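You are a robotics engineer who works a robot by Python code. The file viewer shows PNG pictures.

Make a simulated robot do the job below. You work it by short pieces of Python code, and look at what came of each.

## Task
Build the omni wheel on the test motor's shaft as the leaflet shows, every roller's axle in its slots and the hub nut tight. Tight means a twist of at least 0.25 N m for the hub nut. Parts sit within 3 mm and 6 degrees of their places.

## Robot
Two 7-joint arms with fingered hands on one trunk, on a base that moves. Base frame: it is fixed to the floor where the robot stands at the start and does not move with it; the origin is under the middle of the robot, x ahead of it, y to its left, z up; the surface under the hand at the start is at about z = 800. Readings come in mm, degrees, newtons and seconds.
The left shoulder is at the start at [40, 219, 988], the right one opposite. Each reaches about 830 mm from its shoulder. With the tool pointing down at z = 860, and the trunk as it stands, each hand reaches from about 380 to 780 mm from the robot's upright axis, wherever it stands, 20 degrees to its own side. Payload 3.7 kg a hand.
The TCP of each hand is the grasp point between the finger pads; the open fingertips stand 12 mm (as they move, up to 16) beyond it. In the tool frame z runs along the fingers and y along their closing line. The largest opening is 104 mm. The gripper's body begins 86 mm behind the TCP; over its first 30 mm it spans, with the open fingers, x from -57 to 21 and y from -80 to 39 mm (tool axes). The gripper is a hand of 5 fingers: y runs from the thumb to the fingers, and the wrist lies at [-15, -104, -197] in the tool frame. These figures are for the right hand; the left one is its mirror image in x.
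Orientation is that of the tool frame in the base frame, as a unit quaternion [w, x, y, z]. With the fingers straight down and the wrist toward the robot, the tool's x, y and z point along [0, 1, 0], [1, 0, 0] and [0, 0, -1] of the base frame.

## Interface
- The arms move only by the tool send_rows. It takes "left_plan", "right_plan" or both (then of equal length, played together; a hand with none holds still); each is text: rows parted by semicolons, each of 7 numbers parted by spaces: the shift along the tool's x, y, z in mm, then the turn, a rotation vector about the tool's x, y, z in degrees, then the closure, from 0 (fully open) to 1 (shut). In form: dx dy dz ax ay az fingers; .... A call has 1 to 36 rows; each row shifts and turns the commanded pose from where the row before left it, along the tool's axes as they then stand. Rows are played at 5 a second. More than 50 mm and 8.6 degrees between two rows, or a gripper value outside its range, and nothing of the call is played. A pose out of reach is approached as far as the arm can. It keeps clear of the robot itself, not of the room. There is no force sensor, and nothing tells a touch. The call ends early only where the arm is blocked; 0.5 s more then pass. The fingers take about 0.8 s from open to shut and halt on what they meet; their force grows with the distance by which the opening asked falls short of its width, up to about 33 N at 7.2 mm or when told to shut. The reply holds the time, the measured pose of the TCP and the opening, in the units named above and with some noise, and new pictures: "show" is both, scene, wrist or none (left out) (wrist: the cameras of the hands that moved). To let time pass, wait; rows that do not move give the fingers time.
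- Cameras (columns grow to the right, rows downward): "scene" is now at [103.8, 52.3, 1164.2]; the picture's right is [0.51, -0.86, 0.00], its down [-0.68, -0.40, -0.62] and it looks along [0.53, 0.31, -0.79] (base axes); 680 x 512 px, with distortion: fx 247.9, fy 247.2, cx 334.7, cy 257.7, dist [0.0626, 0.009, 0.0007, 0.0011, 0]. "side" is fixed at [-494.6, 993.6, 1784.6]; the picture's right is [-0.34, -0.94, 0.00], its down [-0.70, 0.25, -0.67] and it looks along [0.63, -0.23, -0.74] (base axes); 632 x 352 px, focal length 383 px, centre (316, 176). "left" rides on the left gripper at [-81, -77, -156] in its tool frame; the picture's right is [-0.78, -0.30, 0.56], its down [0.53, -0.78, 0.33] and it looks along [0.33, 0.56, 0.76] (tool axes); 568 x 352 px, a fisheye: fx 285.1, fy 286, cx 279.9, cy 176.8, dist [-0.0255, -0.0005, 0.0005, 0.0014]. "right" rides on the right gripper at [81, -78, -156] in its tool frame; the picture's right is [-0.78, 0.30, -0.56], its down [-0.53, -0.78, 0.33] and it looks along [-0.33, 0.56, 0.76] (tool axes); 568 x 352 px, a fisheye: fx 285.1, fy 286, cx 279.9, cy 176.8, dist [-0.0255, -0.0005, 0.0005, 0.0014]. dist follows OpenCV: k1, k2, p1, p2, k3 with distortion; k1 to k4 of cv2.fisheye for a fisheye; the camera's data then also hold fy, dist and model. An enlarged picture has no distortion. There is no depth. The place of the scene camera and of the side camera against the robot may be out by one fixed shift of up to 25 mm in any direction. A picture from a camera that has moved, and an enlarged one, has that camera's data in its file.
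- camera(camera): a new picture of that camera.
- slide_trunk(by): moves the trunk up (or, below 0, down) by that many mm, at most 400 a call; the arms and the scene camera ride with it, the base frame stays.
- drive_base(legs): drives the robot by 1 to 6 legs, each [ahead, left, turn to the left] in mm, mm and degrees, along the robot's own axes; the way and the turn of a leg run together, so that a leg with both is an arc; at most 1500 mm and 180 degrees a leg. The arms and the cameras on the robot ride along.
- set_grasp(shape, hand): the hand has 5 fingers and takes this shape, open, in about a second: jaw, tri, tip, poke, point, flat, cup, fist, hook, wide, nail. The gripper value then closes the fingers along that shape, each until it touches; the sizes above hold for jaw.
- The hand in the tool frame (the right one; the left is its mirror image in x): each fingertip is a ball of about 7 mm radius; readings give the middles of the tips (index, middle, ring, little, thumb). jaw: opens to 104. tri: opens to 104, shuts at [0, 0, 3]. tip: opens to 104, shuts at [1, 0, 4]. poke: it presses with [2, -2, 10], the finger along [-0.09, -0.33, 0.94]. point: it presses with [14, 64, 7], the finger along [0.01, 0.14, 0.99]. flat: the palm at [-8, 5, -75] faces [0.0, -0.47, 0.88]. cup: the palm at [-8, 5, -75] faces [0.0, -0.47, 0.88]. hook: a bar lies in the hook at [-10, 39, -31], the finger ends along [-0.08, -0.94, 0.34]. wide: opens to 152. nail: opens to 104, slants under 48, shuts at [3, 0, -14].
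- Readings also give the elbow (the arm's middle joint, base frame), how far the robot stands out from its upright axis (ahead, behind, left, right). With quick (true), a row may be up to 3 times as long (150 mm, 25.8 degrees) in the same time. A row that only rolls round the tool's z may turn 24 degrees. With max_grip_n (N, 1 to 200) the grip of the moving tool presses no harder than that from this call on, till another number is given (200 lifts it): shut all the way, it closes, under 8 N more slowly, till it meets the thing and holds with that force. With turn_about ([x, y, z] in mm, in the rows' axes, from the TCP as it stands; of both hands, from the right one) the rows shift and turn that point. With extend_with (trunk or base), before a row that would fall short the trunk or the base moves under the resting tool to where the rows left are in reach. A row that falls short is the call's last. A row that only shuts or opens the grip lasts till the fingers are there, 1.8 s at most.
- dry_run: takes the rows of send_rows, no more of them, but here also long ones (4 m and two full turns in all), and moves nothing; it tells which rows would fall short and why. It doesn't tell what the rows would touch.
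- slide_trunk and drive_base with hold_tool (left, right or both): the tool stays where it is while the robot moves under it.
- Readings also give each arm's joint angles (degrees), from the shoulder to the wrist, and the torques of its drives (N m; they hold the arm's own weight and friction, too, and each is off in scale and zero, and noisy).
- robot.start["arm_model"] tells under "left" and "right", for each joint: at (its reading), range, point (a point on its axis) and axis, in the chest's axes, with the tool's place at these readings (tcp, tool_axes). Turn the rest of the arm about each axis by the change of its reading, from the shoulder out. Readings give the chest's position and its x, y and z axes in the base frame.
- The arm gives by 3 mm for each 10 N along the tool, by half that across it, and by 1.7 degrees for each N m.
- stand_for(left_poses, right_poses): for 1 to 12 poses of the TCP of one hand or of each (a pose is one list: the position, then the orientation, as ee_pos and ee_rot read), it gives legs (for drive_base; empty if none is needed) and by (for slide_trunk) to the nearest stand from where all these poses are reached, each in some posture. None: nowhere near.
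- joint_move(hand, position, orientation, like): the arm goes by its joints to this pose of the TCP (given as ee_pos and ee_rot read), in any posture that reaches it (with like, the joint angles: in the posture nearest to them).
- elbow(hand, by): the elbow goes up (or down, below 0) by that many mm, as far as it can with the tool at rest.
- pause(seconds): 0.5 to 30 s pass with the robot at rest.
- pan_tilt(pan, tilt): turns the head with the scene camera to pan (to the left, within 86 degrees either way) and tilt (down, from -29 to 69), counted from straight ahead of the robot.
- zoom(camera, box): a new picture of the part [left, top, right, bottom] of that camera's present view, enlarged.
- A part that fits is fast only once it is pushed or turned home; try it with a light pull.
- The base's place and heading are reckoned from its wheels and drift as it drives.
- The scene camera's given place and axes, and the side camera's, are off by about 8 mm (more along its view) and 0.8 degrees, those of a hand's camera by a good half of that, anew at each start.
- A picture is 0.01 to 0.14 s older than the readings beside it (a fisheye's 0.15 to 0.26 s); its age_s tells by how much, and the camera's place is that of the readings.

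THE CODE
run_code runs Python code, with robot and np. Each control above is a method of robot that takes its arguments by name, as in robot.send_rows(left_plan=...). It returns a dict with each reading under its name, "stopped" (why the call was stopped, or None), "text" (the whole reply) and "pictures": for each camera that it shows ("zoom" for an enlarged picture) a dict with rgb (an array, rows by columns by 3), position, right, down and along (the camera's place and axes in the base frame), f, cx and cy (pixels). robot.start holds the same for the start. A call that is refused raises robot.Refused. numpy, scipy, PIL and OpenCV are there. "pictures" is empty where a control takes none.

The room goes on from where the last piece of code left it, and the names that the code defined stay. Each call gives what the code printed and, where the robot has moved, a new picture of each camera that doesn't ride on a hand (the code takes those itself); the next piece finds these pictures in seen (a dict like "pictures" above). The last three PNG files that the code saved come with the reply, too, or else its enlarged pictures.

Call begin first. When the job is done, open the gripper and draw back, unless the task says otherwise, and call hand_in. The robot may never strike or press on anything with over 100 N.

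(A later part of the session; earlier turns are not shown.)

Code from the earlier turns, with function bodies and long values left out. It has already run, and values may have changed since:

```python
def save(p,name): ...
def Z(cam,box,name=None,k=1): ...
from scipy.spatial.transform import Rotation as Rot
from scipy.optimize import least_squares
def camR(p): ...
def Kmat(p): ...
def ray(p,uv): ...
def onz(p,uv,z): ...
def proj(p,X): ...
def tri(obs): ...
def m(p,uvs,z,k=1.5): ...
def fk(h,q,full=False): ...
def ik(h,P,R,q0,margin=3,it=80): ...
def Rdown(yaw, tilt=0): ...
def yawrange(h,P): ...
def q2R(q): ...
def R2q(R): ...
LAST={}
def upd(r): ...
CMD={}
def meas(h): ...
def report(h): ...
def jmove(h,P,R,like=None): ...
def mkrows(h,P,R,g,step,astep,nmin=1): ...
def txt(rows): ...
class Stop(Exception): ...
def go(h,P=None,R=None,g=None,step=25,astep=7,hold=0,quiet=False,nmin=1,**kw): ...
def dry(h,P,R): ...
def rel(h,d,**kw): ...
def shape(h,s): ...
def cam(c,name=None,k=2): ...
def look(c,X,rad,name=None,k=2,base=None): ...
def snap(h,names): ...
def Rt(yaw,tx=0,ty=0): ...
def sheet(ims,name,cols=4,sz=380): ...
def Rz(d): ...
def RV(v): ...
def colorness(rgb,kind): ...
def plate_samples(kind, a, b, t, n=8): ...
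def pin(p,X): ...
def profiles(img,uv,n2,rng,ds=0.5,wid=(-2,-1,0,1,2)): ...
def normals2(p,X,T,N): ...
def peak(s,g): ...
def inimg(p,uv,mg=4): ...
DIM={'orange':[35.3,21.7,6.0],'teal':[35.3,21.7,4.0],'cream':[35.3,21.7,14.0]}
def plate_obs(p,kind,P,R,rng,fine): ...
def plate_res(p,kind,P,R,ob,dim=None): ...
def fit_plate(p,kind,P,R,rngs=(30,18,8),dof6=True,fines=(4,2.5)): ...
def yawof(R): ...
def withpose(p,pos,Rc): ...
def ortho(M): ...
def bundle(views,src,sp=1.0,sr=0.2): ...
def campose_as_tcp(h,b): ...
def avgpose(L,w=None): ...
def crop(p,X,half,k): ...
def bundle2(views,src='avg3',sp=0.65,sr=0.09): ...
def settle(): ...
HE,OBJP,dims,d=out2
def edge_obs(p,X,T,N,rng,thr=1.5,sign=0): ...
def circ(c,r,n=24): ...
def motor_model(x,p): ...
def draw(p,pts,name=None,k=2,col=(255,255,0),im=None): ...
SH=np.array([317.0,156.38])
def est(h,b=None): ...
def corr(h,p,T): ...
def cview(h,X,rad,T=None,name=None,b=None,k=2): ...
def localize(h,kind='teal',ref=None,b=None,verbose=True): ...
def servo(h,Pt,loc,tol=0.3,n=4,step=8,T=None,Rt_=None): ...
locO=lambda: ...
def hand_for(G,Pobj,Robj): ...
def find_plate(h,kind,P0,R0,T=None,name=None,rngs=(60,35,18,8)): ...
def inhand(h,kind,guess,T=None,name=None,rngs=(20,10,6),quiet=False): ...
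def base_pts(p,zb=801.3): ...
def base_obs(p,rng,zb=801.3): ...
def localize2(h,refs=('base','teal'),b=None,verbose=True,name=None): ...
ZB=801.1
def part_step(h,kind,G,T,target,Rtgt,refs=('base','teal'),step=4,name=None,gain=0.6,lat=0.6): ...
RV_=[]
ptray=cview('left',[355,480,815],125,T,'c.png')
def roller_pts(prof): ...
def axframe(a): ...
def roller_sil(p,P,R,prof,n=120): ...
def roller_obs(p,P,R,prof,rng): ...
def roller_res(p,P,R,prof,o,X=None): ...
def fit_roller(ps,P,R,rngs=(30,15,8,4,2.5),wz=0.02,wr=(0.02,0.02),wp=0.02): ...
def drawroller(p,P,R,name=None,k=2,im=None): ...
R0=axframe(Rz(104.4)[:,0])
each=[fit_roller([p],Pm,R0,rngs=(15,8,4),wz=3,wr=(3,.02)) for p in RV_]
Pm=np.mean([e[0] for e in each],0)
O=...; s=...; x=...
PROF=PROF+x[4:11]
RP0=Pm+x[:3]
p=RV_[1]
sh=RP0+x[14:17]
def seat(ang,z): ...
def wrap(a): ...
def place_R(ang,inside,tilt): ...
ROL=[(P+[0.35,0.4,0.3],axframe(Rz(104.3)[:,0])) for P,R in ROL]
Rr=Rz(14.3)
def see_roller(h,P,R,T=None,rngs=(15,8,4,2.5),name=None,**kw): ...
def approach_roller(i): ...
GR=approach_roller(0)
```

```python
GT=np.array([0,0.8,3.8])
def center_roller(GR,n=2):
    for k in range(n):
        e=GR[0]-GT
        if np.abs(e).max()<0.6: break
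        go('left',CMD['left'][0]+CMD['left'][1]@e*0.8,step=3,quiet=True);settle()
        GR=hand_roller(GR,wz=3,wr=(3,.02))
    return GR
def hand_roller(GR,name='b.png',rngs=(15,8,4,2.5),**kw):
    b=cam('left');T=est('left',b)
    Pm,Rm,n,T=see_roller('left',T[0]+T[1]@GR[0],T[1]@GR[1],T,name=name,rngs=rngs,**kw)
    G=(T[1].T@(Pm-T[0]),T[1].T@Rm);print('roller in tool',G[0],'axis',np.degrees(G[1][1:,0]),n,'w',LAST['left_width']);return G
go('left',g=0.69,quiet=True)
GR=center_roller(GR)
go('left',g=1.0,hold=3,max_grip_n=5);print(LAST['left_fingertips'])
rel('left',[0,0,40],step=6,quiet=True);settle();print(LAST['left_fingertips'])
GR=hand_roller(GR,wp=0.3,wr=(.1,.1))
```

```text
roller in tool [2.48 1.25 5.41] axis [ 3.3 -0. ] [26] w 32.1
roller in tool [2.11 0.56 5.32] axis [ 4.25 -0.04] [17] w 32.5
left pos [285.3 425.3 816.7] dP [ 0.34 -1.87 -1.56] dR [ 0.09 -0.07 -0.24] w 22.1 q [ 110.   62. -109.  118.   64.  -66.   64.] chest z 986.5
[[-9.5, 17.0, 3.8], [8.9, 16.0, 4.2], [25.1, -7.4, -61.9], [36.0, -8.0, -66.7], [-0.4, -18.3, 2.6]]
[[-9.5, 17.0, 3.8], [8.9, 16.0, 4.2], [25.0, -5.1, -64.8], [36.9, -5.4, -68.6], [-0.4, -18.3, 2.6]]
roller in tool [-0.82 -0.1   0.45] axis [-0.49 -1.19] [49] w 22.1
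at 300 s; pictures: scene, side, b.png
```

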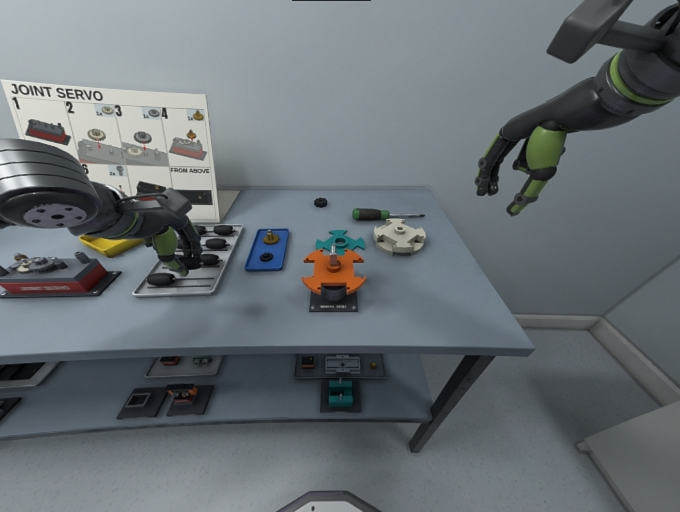

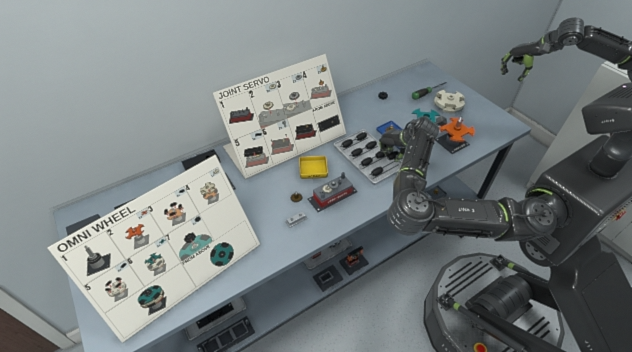

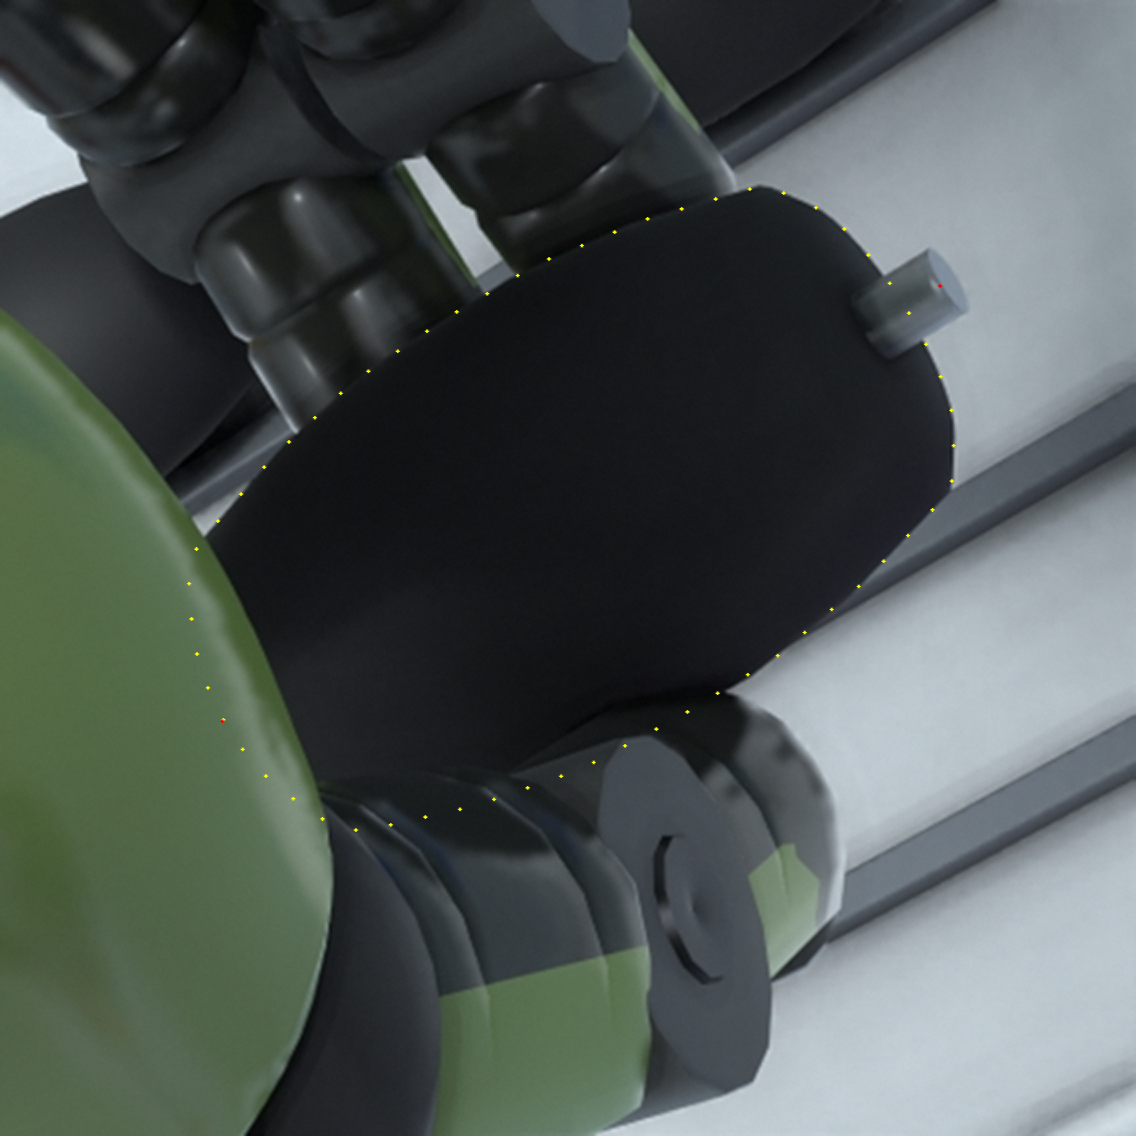

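```python
SC=[np.array([14.,-14,0]),np.eye(3)]
def scorr(p,C=None):
    C=SC if C is None else C
    return withpose(p,p['position']+C[0],C[1]@camR(p).T)
def sview(X,rad,name=None,k=1.5,C=None,b=None,raw=False):
    b=cam('scene') if b is None else b
    p=look('scene',X,rad,name,k,base=scorr(b,C));return p if raw else scorr(p,C)
def loc_scene(refs,first=False,sp=1.0,sr=0.1,verbose=True):
    b=cam('scene');pics={k:sview(np.array([*SH,803]) if k=='base' else OBJP[k][0],62,b=b,raw=True) for k in refs}
    x=np.zeros(6);mk=lambda x:(SC[0]+x[:3],RV(x[3:])@SC[1])
    for rng,fine in (((50,0),(30,0),(15,0)) if first else ())+((10,0),(5,0),(3,1),(2.5,1)):
        O={}
        for k,p in pics.items():
            if k!='base' and 'col_'+k not in p: p['col_'+k]=colorness(p['rgb'],k)
            q=scorr(p,mk(x));O[k]=base_obs(q,rng,ZB) if k=='base' else plate_obs(q,k,*OBJP[k],rng,fine)
        def f(x):
            res=[]
            for k,p in pics.items():
                q=scorr(p,mk(x));o=O[k]
                res.append((((pin(q,o[0])-o[1])*o[2]).sum(1))/0.5 if k=='base' else plate_res(q,k,*OBJP[k],o)/0.3)
            r=np.concatenate(res);c=max(1.5,rng*0.6)
            return np.r_[np.sign(r)*c*np.sqrt(np.log1p((r/c)**2)),x[:3]/sp,x[3:]/sr]
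        s=least_squares(f,x);x=s.x
    if verbose: print('scene',{k:(len(o[0]) if k=='base' else len(o)) for k,o in O.items()},'med',round(np.median(np.abs(s.fun[:-6])),2),x)
    return mk(x)
SC[:]=loc_scene(['orange','teal','base'],True,20,1.5);print(SC[0],np.degrees(Rot.from_matrix(SC[1]).as_rotvec()))
SC[:]=loc_scene(['orange','teal','base'],False,20,1.5)
p=sview(OBJP['orange'][0],80);im=draw(p,plate_samples('orange',*DIM['orange'])[0]@OBJP['orange'][1].T+OBJP['orange'][0],k=1.5);draw(p,[[*SH,923.6]],'a.png',1.5,(255,0,0),im)
def roller_hand_pose(GR,Ptgt,Rh,ang):
    # turn the hand a little so that the roller's axis lies along the window's edge
    a=Rh@GR[1][:,0];t=Rz(ang+90)[:,0];t=t*np.sign(t@a)
    c=np.cross(a,t);R=Rot.from_rotvec(c).as_matrix()@Rh
    return Ptgt-R@GR[0],R
ANG=12.6;P,R=roller_hand_pose(GR,seat(ANG,869.3+22),place_R(ANG,1,38),ANG)
print(dry('left',P,R)[:200])
```

```text
scene {'orange': 54, 'teal': 60, 'base': 46} med 0.54 [-5.67  0.6  -7.4   0.1  -1.19 -0.44]
[  8.33 -13.4   -7.4 ] [ 0.1  -1.19 -0.44]
scene {'orange': 54, 'teal': 60, 'base': 46} med 0.58 [-0.01 -0.   -0.03  0.   -0.    0.  ]
every row is in reach
left fingertips at the last pose, as now bent (base frame): [[377.0, 161.0, 878.0], [372.0, 178.0, 878.0], [393.0, 201.0, 944.0], [392.0, 213.0, 948.0], [348.0, 164.0, 900.0]]
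at 300 s; pictures: scene, side, a.png
```

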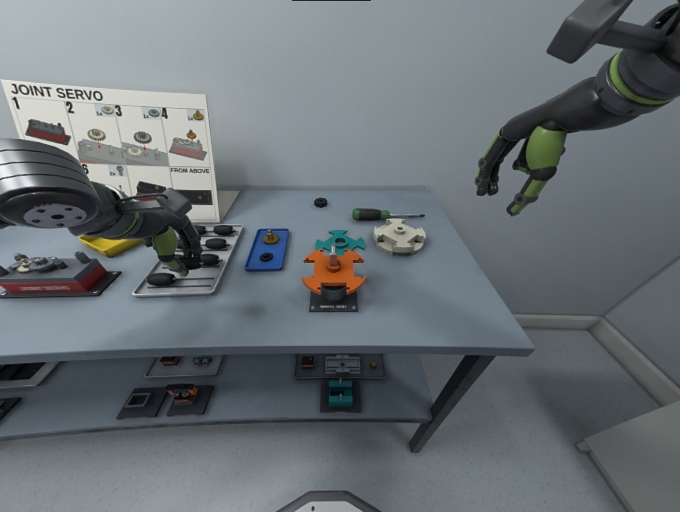

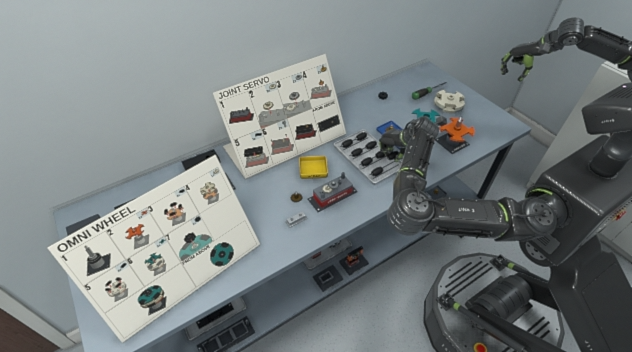

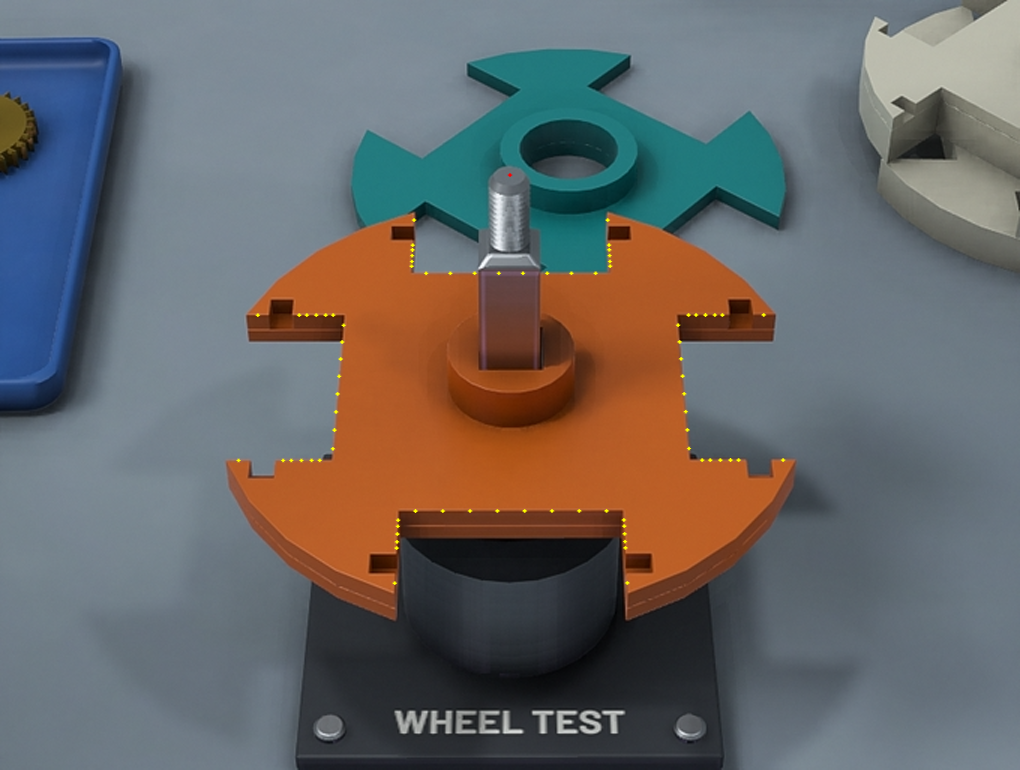

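```python
def carry(P,R,zs=985):
    c=CMD['left'][0]
    go('left',[c[0],c[1],max(c[2],930)],step=20,quiet=True)
    t=dry('left',[P[0],P[1],zs],R)
    if not t.startswith('every row'): raise Stop(t)
    mid=np.array([c[0]*.6+P[0]*.4,c[1]*.6+P[1]*.4,zs]);R0=CMD['left'][1]
    go('left',mid,Rot.from_rotvec(Rot.from_matrix(R@R0.T).as_rotvec()*0.5).as_matrix()@R0,step=25,astep=6,quiet=True)
    go('left',[P[0],P[1],zs],R,step=25,astep=6,quiet=True)
    go('left',P,R,step=15);settle()
LAYER='orange'
def measure_roller(GR,ang,obs=('left','scene'),name='a.png',rngs=(12,6,3,2.5),verbose=True):
    b=cam('left');T=localize2('left',(LAYER,),b=b,verbose=verbose)
    P0=T[0]+T[1]@GR[0];R0=T[1]@GR[1];ps=[]
    for c in obs:
        if c=='left': ps.append(cview('left',P0,36,T,b=b))
        elif c=='scene':
            C=loc_scene([LAYER],verbose=verbose);ps.append(sview(P0,36,C=C))
        else:
            b2=cam('right');T2=localize2('right',(LAYER,),b=b2,verbose=verbose);ps.append(cview('right',P0,36,T2,b=b2))
    P,R,n,O=fit_roller(ps,P0,R0,rngs=rngs,wp=0.15,wr=(.05,.05))
    Rw=Rz(ang);s=seat(ang,OBJP[LAYER][0][2]);s[:2]+=OBJP[LAYER][0][:2]-[317.0,156.2]
    e=(P-s)@Rw;a=R[:,0]@Rw;a=a*np.sign(a[1])
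    print('roller: out %.2f along %.2f up %.2f | yaw %.2f pitch %.2f'%(*e,-np.degrees(a[0]),np.degrees(a[2])),n,'in tool',T[1].T@(P-T[0]))
    if name:
        ims=[]
        for p in ps:
            im=drawroller(p,P,R,k=1.25)
            sl=[s+Rw@[u,v,0] for u in(-2.4,2.4) for v in(-26.35,-21.65,21.65,26.35)]
            ims.append(draw(p,sl,None,1.25,(0,255,255),im))
        sheet(ims,name,len(ims),710)
    return (T[1].T@(P-T[0]),T[1].T@R),T,e,a
carry(P,R)
GR,T,e,a=measure_roller(GR,ANG);cam('left','b.png');
```

```text
left pos [363.6 168.2 893. ] dP [-1.19  0.47  1.42] dR [ 0.27 -0.17 -0.33] w 21.6 q [108.   3. -98.  54. 110. -95.  50.] chest z 985.4
loc {'orange': 60} med 0.56 corr [-0.13  0.16  0.03 -0.02 -0.05  0.02] true-cmd [-0.79  0.62  0.95]
scene {'orange': 54} med 0.22 [-0.15  0.05  0.62  0.03  0.06 -0.04]
roller: out -0.22 along 0.49 up 23.97 | yaw 1.25 pitch -0.32 [37, 78] in tool [-1.13 -0.39 -0.6 ]
at 308 s; pictures: scene, side, a.png, b.png
```

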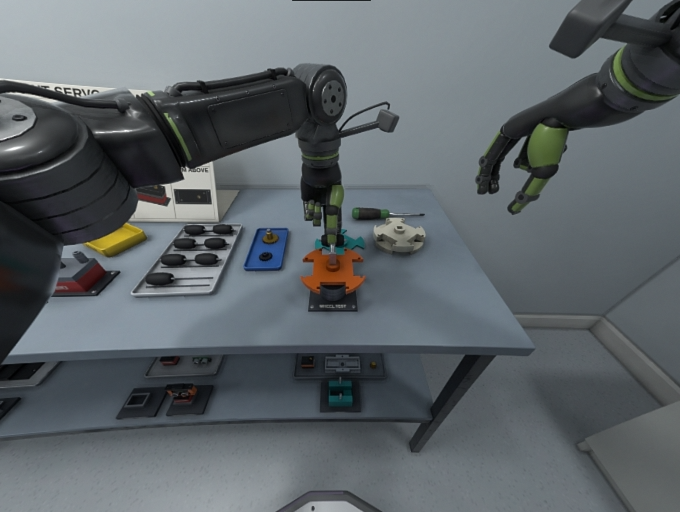

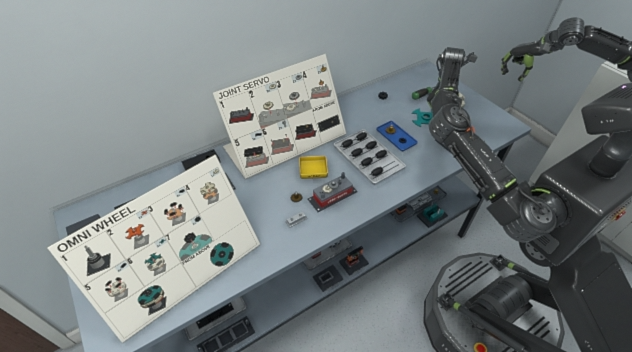

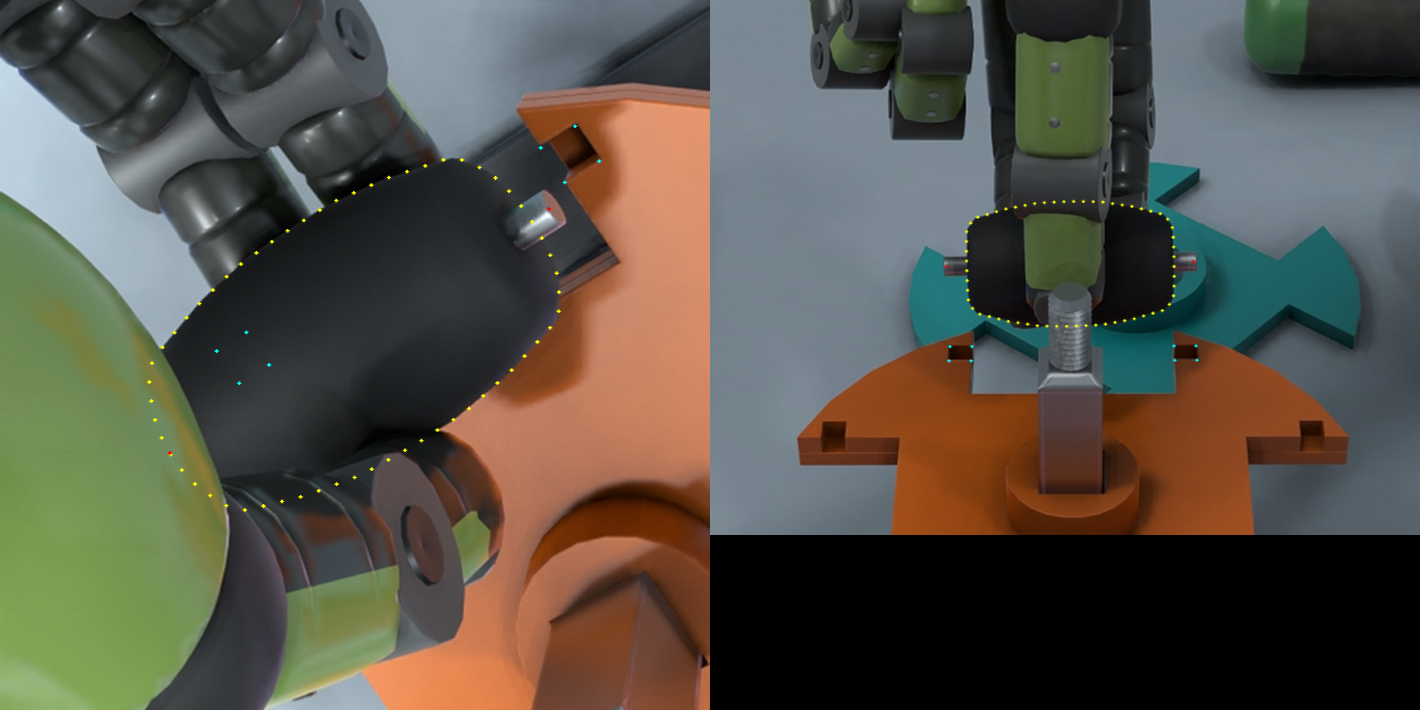

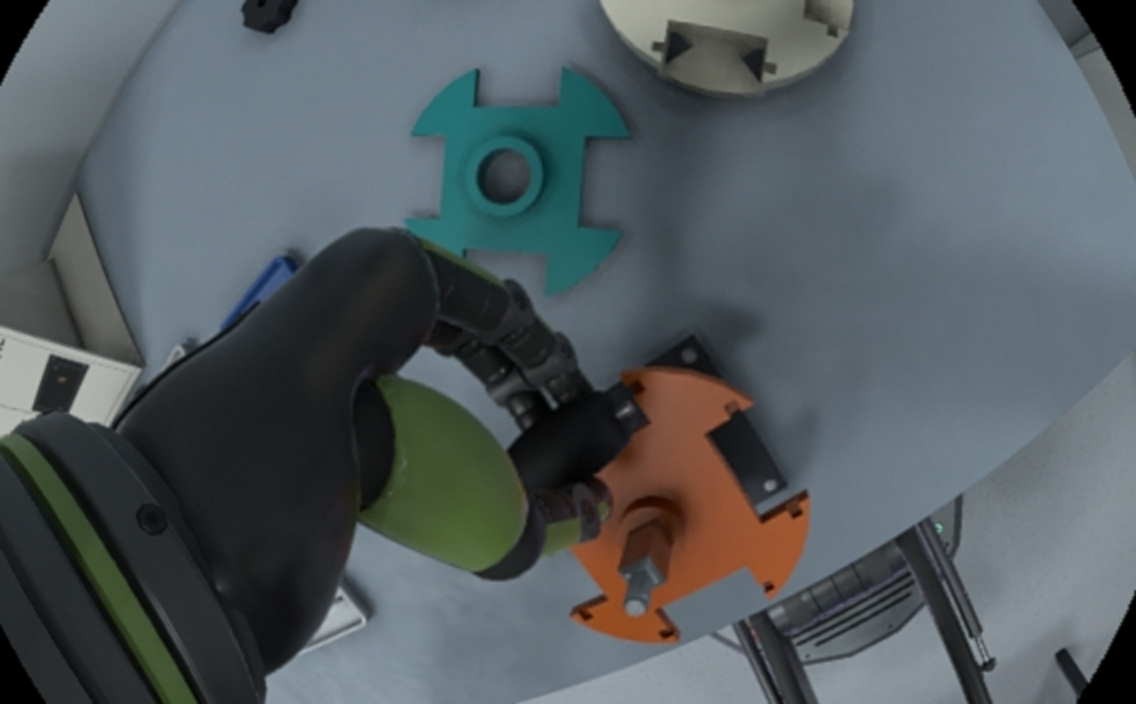

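```python
def roller_step(GR,T,e,a,ang,up,out=-0.1,lat=0.75,rg=0.7,step=3,**kw):
    Rw=Rz(ang);d=Rw@np.array([(out-e[0])*lat,-e[1]*lat,up-e[2]])
    dR=Rot.from_rotvec(Rw@np.cross(a,[0,1,0])*rg).as_matrix()
    arm=-(T[1]@GR[0])
    go('left',CMD['left'][0]+d+dR@arm-arm,dR@CMD['left'][1],step=step,astep=2,quiet=True);settle()
    return measure_roller(GR,ang,verbose=False,**kw)
for up in (14,9,4.5):
    GR,T,e,a=roller_step(GR,T,e,a,ANG,up)
```

```text
roller: out 1.36 along 0.34 up 12.99 | yaw 0.56 pitch -0.43 [40, 79] in tool [-1.17 -0.34 -0.52]
roller: out -0.49 along -0.75 up 8.77 | yaw 0.32 pitch 0.39 [30, 76] in tool [-1.14 -0.4  -0.63]
roller: out -0.33 along -0.00 up 4.66 | yaw -0.14 pitch 0.31 [21, 67] in tool [-1.79 -0.17 -0.42]
at 313 s; pictures: scene, side, a.png
```

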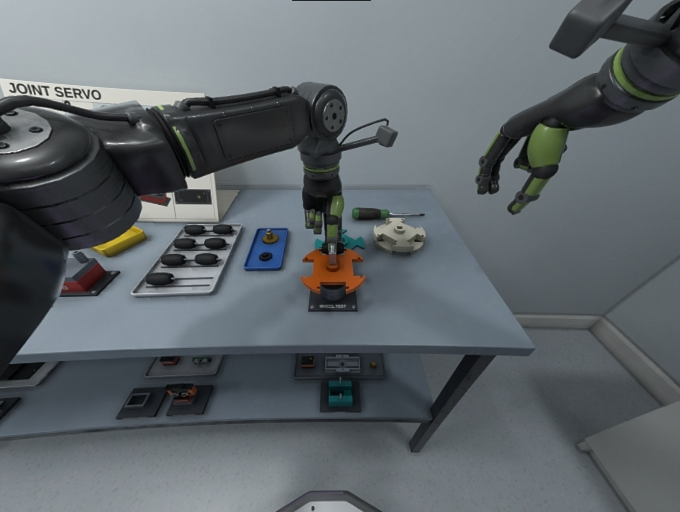

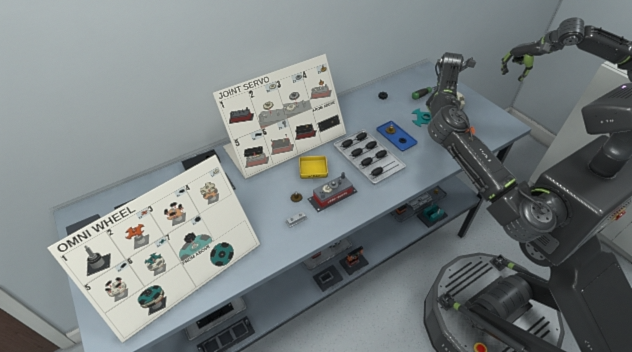

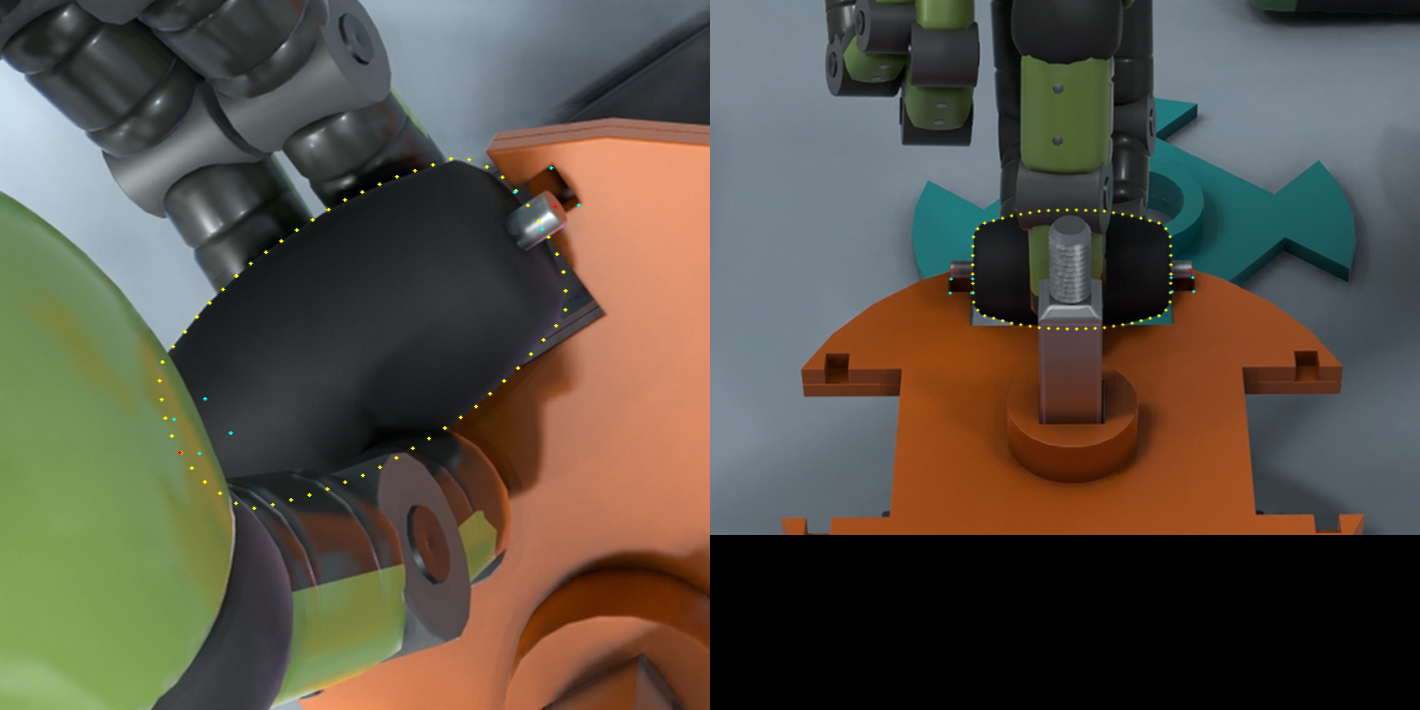

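```python
GR=(np.array([-1.15,-0.38,-0.58]),GR[1])
GR,T,e,a=roller_step(GR,T,e,a,ANG,-0.5,rngs=(4,2.5),lat=0.5)
print(LAST['left_fingertips'])
```

```text
roller: out 0.01 along 0.99 up -0.53 | yaw 1.31 pitch 1.15 [37, 49] in tool [-1.27 -0.49 -0.9 ]
[[-9.5, 17.0, 3.8], [9.2, 15.3, 4.0], [25.0, -5.1, -64.8], [36.9, -5.4, -68.6], [-1.3, -19.3, 2.8]]
at 314 s; pictures: scene, side, a.png
```

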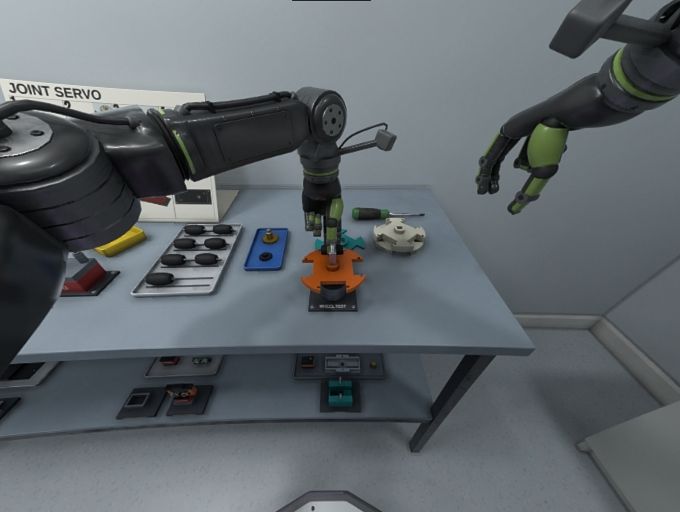

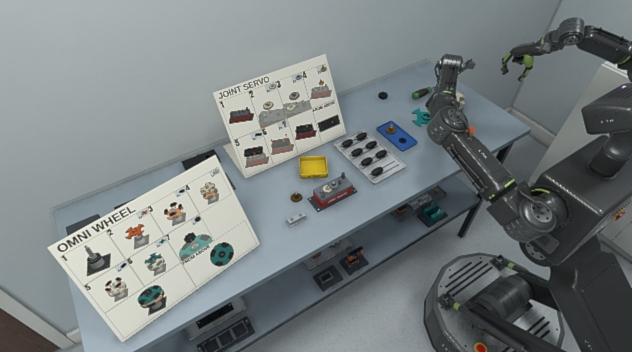

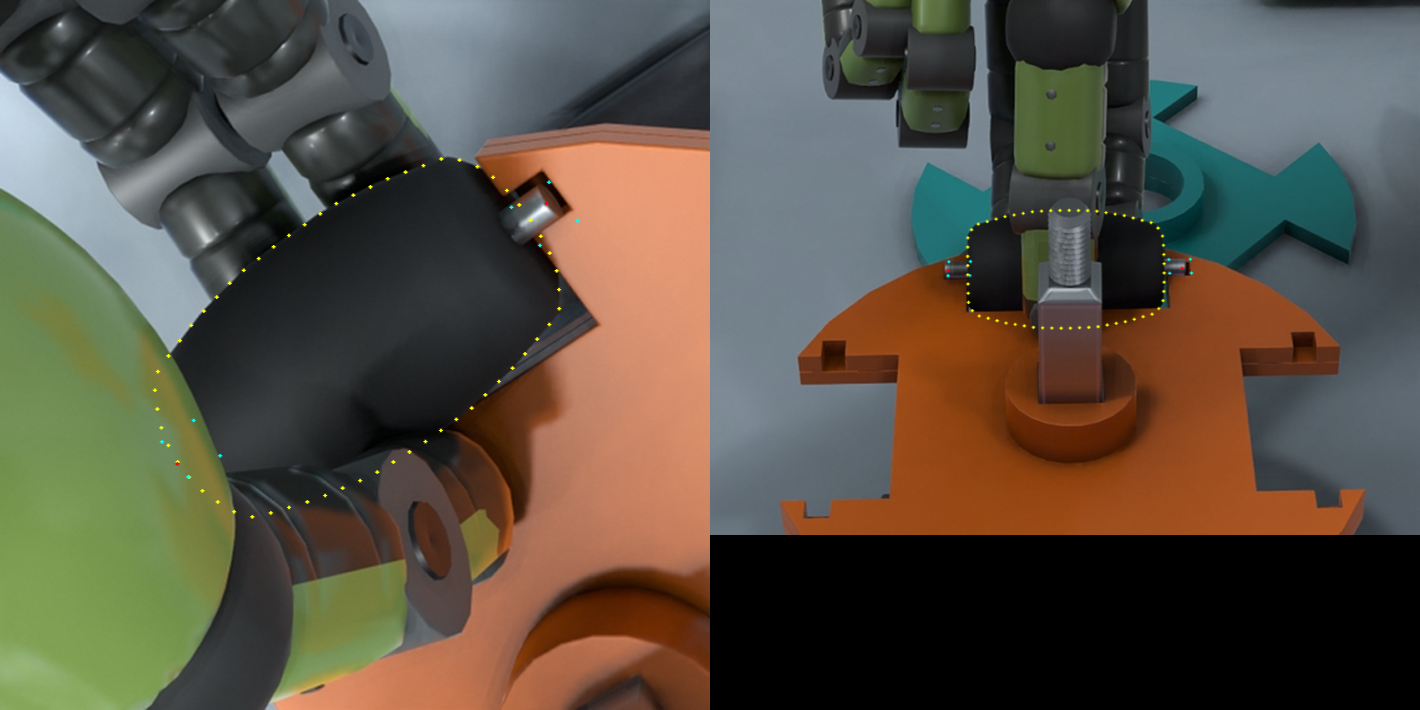

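```python
def release_roller():
    go('left',g=0.68,hold=2,quiet=True)
    go('left',CMD['left'][0]+np.array([0,0,2.5])-CMD['left'][1][:,2]*8,step=3,quiet=True)
    go('left',CMD['left'][0]-CMD['left'][1][:,2]*25+np.array([0,0,10]),step=8,quiet=True);settle()
release_roller()
def joint_measure(ang,P0,R0,obs=('left','scene'),name='a.png',rngs=(8,4,3,2.5),rp=1.0,rr=3.0,inh=False):
    # plate, cameras and roller fitted together; result in the plate's own frame
    Pp,Rp=OBJP[LAYER];cams=[]
    for c in obs:
        b=cam(c)
        if c=='scene': cams.append((c,None,sview(Pp,62,b=b),sview(P0,36,b=b),(1.0,0.1)))
        else:
            T=est(c,b)
            if c=='left' and inh: Pg,Rg=T[0]+T[1]@inh[0],T[1]@inh[1];P0,R0=Pg,Rg
            cams.append((c,T,cview(c,Pp,66,T,b=b),cview(c,P0,36,T,b=b),(0.6,0.07)))
    for c in cams: c[2]['col_'+LAYER]=colorness(c[2]['rgb'],LAYER)
    X=roller_pts(PROF);nc=len(cams);x=np.zeros(11+6*nc)
    def cp(x,i,j):
        c=cams[i];p=c[j];d=x[11+6*i:17+6*i];dR=RV(d[3:]);o=p['position'] if c[1] is None else c[1][0]
        return withpose(p,o+d[:3]+dR@(p['position']-o),dR@camR(p).T)
    pl=lambda x:(Pp+x[:3],RV(x[3:6])@Rp)
    il=obs.index('left') if inh else None
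    ro=lambda x:(P0+x[6:9]+(x[11+6*il:14+6*il] if inh else 0),R0@RV([0,x[9],x[10]]))
    w=np.r_[1/np.array([.25,.25,.2,.6,.6,1.2,rp,rp,rp,rr,rr]),np.concatenate([[1/c[4][0]]*3+[1/c[4][1]]*3 for c in cams])]
    sched=[(12,0,None),(6,0,None)]+[(3,1,r) for r in rngs]
    for prng,fine,rng in sched:
        OP=[plate_obs(cp(x,i,2),LAYER,*pl(x),prng,fine) for i in range(nc)]
        OR=[roller_obs(cp(x,i,3),*ro(x),PROF,rng) for i in range(nc)] if rng else []
        def rob(r,c): return np.sign(r)*c*np.sqrt(np.log1p((r/c)**2))
        def f(x):
            return np.concatenate([rob(plate_res(cp(x,i,2),LAYER,*pl(x),o)/0.3,max(1.5,prng*.6)) for i,o in enumerate(OP)]+[rob(roller_res(cp(x,i,3),*ro(x),PROF,o,X)/0.5,max(1.2,rng/3)) for i,o in enumerate(OR)]+[w*x])
        x=least_squares(f,x,max_nfev=12).x
    n=[(int((np.abs(plate_res(cp(x,i,2),LAYER,*pl(x),OP[i]))<.6).sum()),int((np.abs(roller_res(cp(x,i,3),*ro(x),PROF,OR[i],X))<1).sum())) for i in range(nc)]
    P,R=ro(x);Pq,Rq=pl(x);Rw=Rq@Rz(ang-yawof(Rp));s=Pq+Rw@[48.8,0,0]
    e=(P-s)@Rw;a=R[:,0]@Rw;a=a*np.sign(a[1]);T=None;G=None
    if 'left' in obs:
        i=obs.index('left');d=x[11+6*i:17+6*i];T=(cams[i][1][0]+d[:3],RV(d[3:])@cams[i][1][1]);G=(T[1].T@(P-T[0]),T[1].T@R)
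    print('out %.2f along %.2f up %.2f | yaw %.2f pitch %.2f'%(*e,-np.degrees(a[0]),np.degrees(a[2])),n,'plate',x[:6],'in tool',None if G is None else G[0])
    if name:
        ims=[]
        for i in range(nc):
            p=cp(x,i,3);im=drawroller(p,P,R,k=1.25)
            ims.append(draw(p,[s+Rw@[u,v,0] for u in(-2.4,2.4) for v in(-26.35,-21.65,21.65,26.35)],None,1.25,(0,255,255),im))
        sheet(ims,name,len(ims),710)
    return G,T,e,a
def check_seat(ang,obs=('left','scene'),name='a.png'):
    return joint_measure(ang,seat(ang,OBJP[LAYER][0][2]-1.8),axframe(Rz(ang+90)[:,0]),obs,name,rngs=(12,6,3,2.5))
_=check_seat(ANG)
```

```text
out -0.23 along 0.46 up -2.47 | yaw -0.04 pitch -0.18 [(66, 56), (54, 58)] plate [-0.05 -0.06  0.03  0.02 -0.02  1.29] in tool [ 0.88  7.48 43.2 ]
at 319 s; pictures: scene, side, a.png
```

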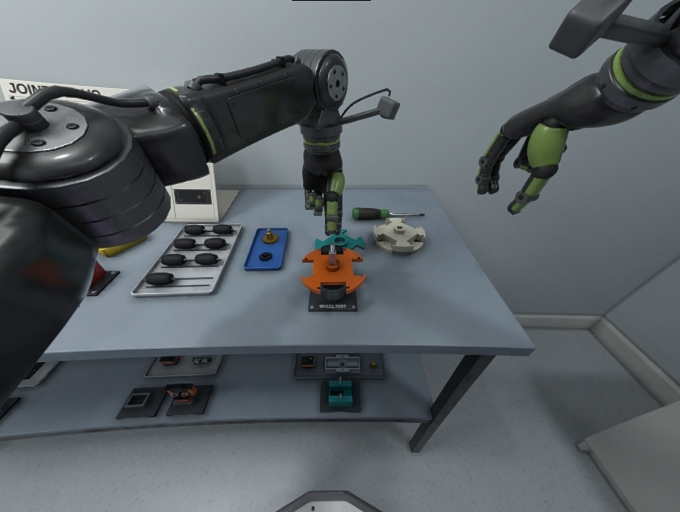

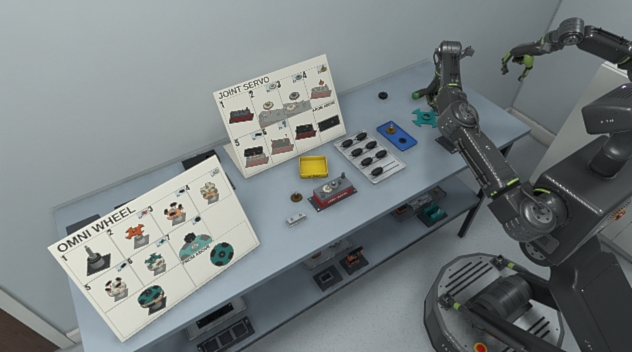

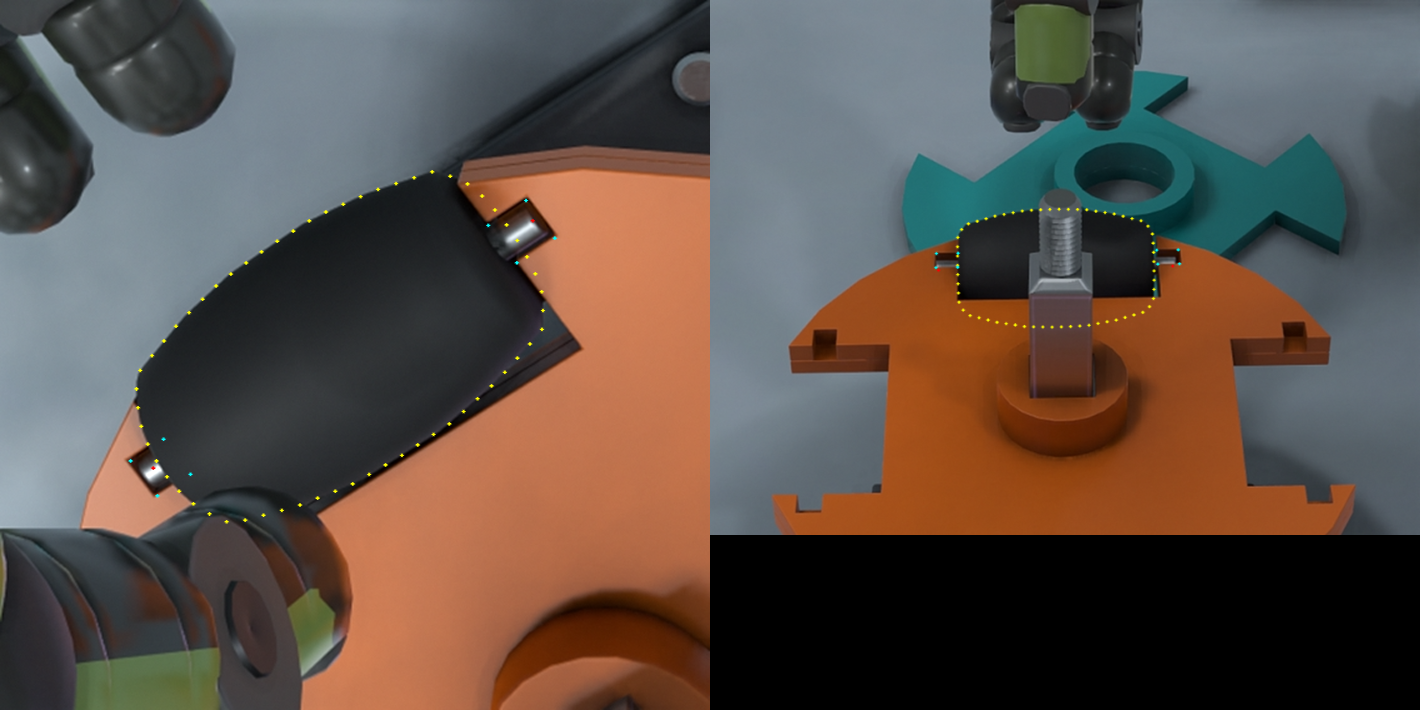

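```python
OBJP['orange']=(OBJP['orange'][0],Rz(13.9))
def wang(k): return yawof(OBJP[LAYER][1])+90*k
def leave(zs=990):
    c=CMD['left'][0];go('left',[c[0],c[1],zs],step=20,quiet=True)
def pick_roller(i):
    P,R=ROL[i];P=np.array([P[0],P[1],815.8]);Rh=Rdown(14.3);tgt=P-Rh@GT
    c=CMD['left'][0];R0=CMD['left'][1]
    mid=np.array([c[0]*.4+tgt[0]*.6-15,c[1]*.4+tgt[1]*.6,985])
    go('left',mid,Rot.from_rotvec(Rot.from_matrix(Rh@R0.T).as_rotvec()*0.8).as_matrix()@R0,g=0.68,step=30,quiet=True)
    go('left',tgt+[0,0,110],Rh,step=30,quiet=True)
    go('left',tgt+[0,0,22],step=18,quiet=True);settle()
    Pm,Rm,n,T=see_roller('left',P,R,wz=3,wr=(3,.02))
    if n[0]<30: raise Stop('roller not seen')
    go('left',CMD['left'][0]+Pm-Rh@GT-T[0],step=5,quiet=True);settle()
    for k in range(3):
        Pm,Rm,n,T=see_roller('left',np.array([Pm[0],Pm[1],815.8]),R,wz=3,wr=(3,.3),rngs=(20,10,5,2.5),name='b.png')
        g=T[1].T@(Pm-T[0]);print(' roller in tool',g,n)
        if np.abs(g-GT).max()<0.9 or k==2 or n[0]<30: break
        go('left',CMD['left'][0]+T[1]@(g-GT)*0.7,step=3,quiet=True);settle()
    go('left',g=1.0,hold=3,max_grip_n=5,quiet=True)
    rel('left',[0,0,45],step=7,quiet=True);settle()
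    GR=hand_roller((np.array([g[0],-0.2,g[2]]),T[1].T@Rm),wp=0.5,wr=(.1,.1),rngs=(20,10,5,2.5))
    if not 17<LAST['left_width']<27: raise Stop('grip')
    return GR
leave()
GR=pick_roller(1)
K=3;P,R=roller_hand_pose(GR,seat(wang(K),869.3+22),place_R(wang(K),1,32),wang(K))
carry(P,R)
GR,T,e,a=joint_measure(wang(K),P,R@GR[1],inh=GR)
```

```text
roller in tool [-1.43  1.32  4.66] [68]
 roller in tool [-0.59  0.02  3.54] [61]
roller in tool [-0.69 -0.68  2.24] axis [-1.37 -1.22] [50] w 20.4
left pos [329.2 106.8 891.1] dP [-0.65 -0.48 -1.72] dR [ 0.27 -0.06 -0.  ] w 19.0 q [109.  -4. -95.  60. 113. -90. -25.] chest z 986.7
out 0.28 along -0.24 up 20.30 | yaw 0.71 pitch 0.38 [(54, 35), (48, 65)] plate [-0.05 -0.12  0.02 -0.13 -0.24 -0.11] in tool [-0.78 -0.54  2.19]
at 345 s; pictures: scene, side, b.png, a.png
```

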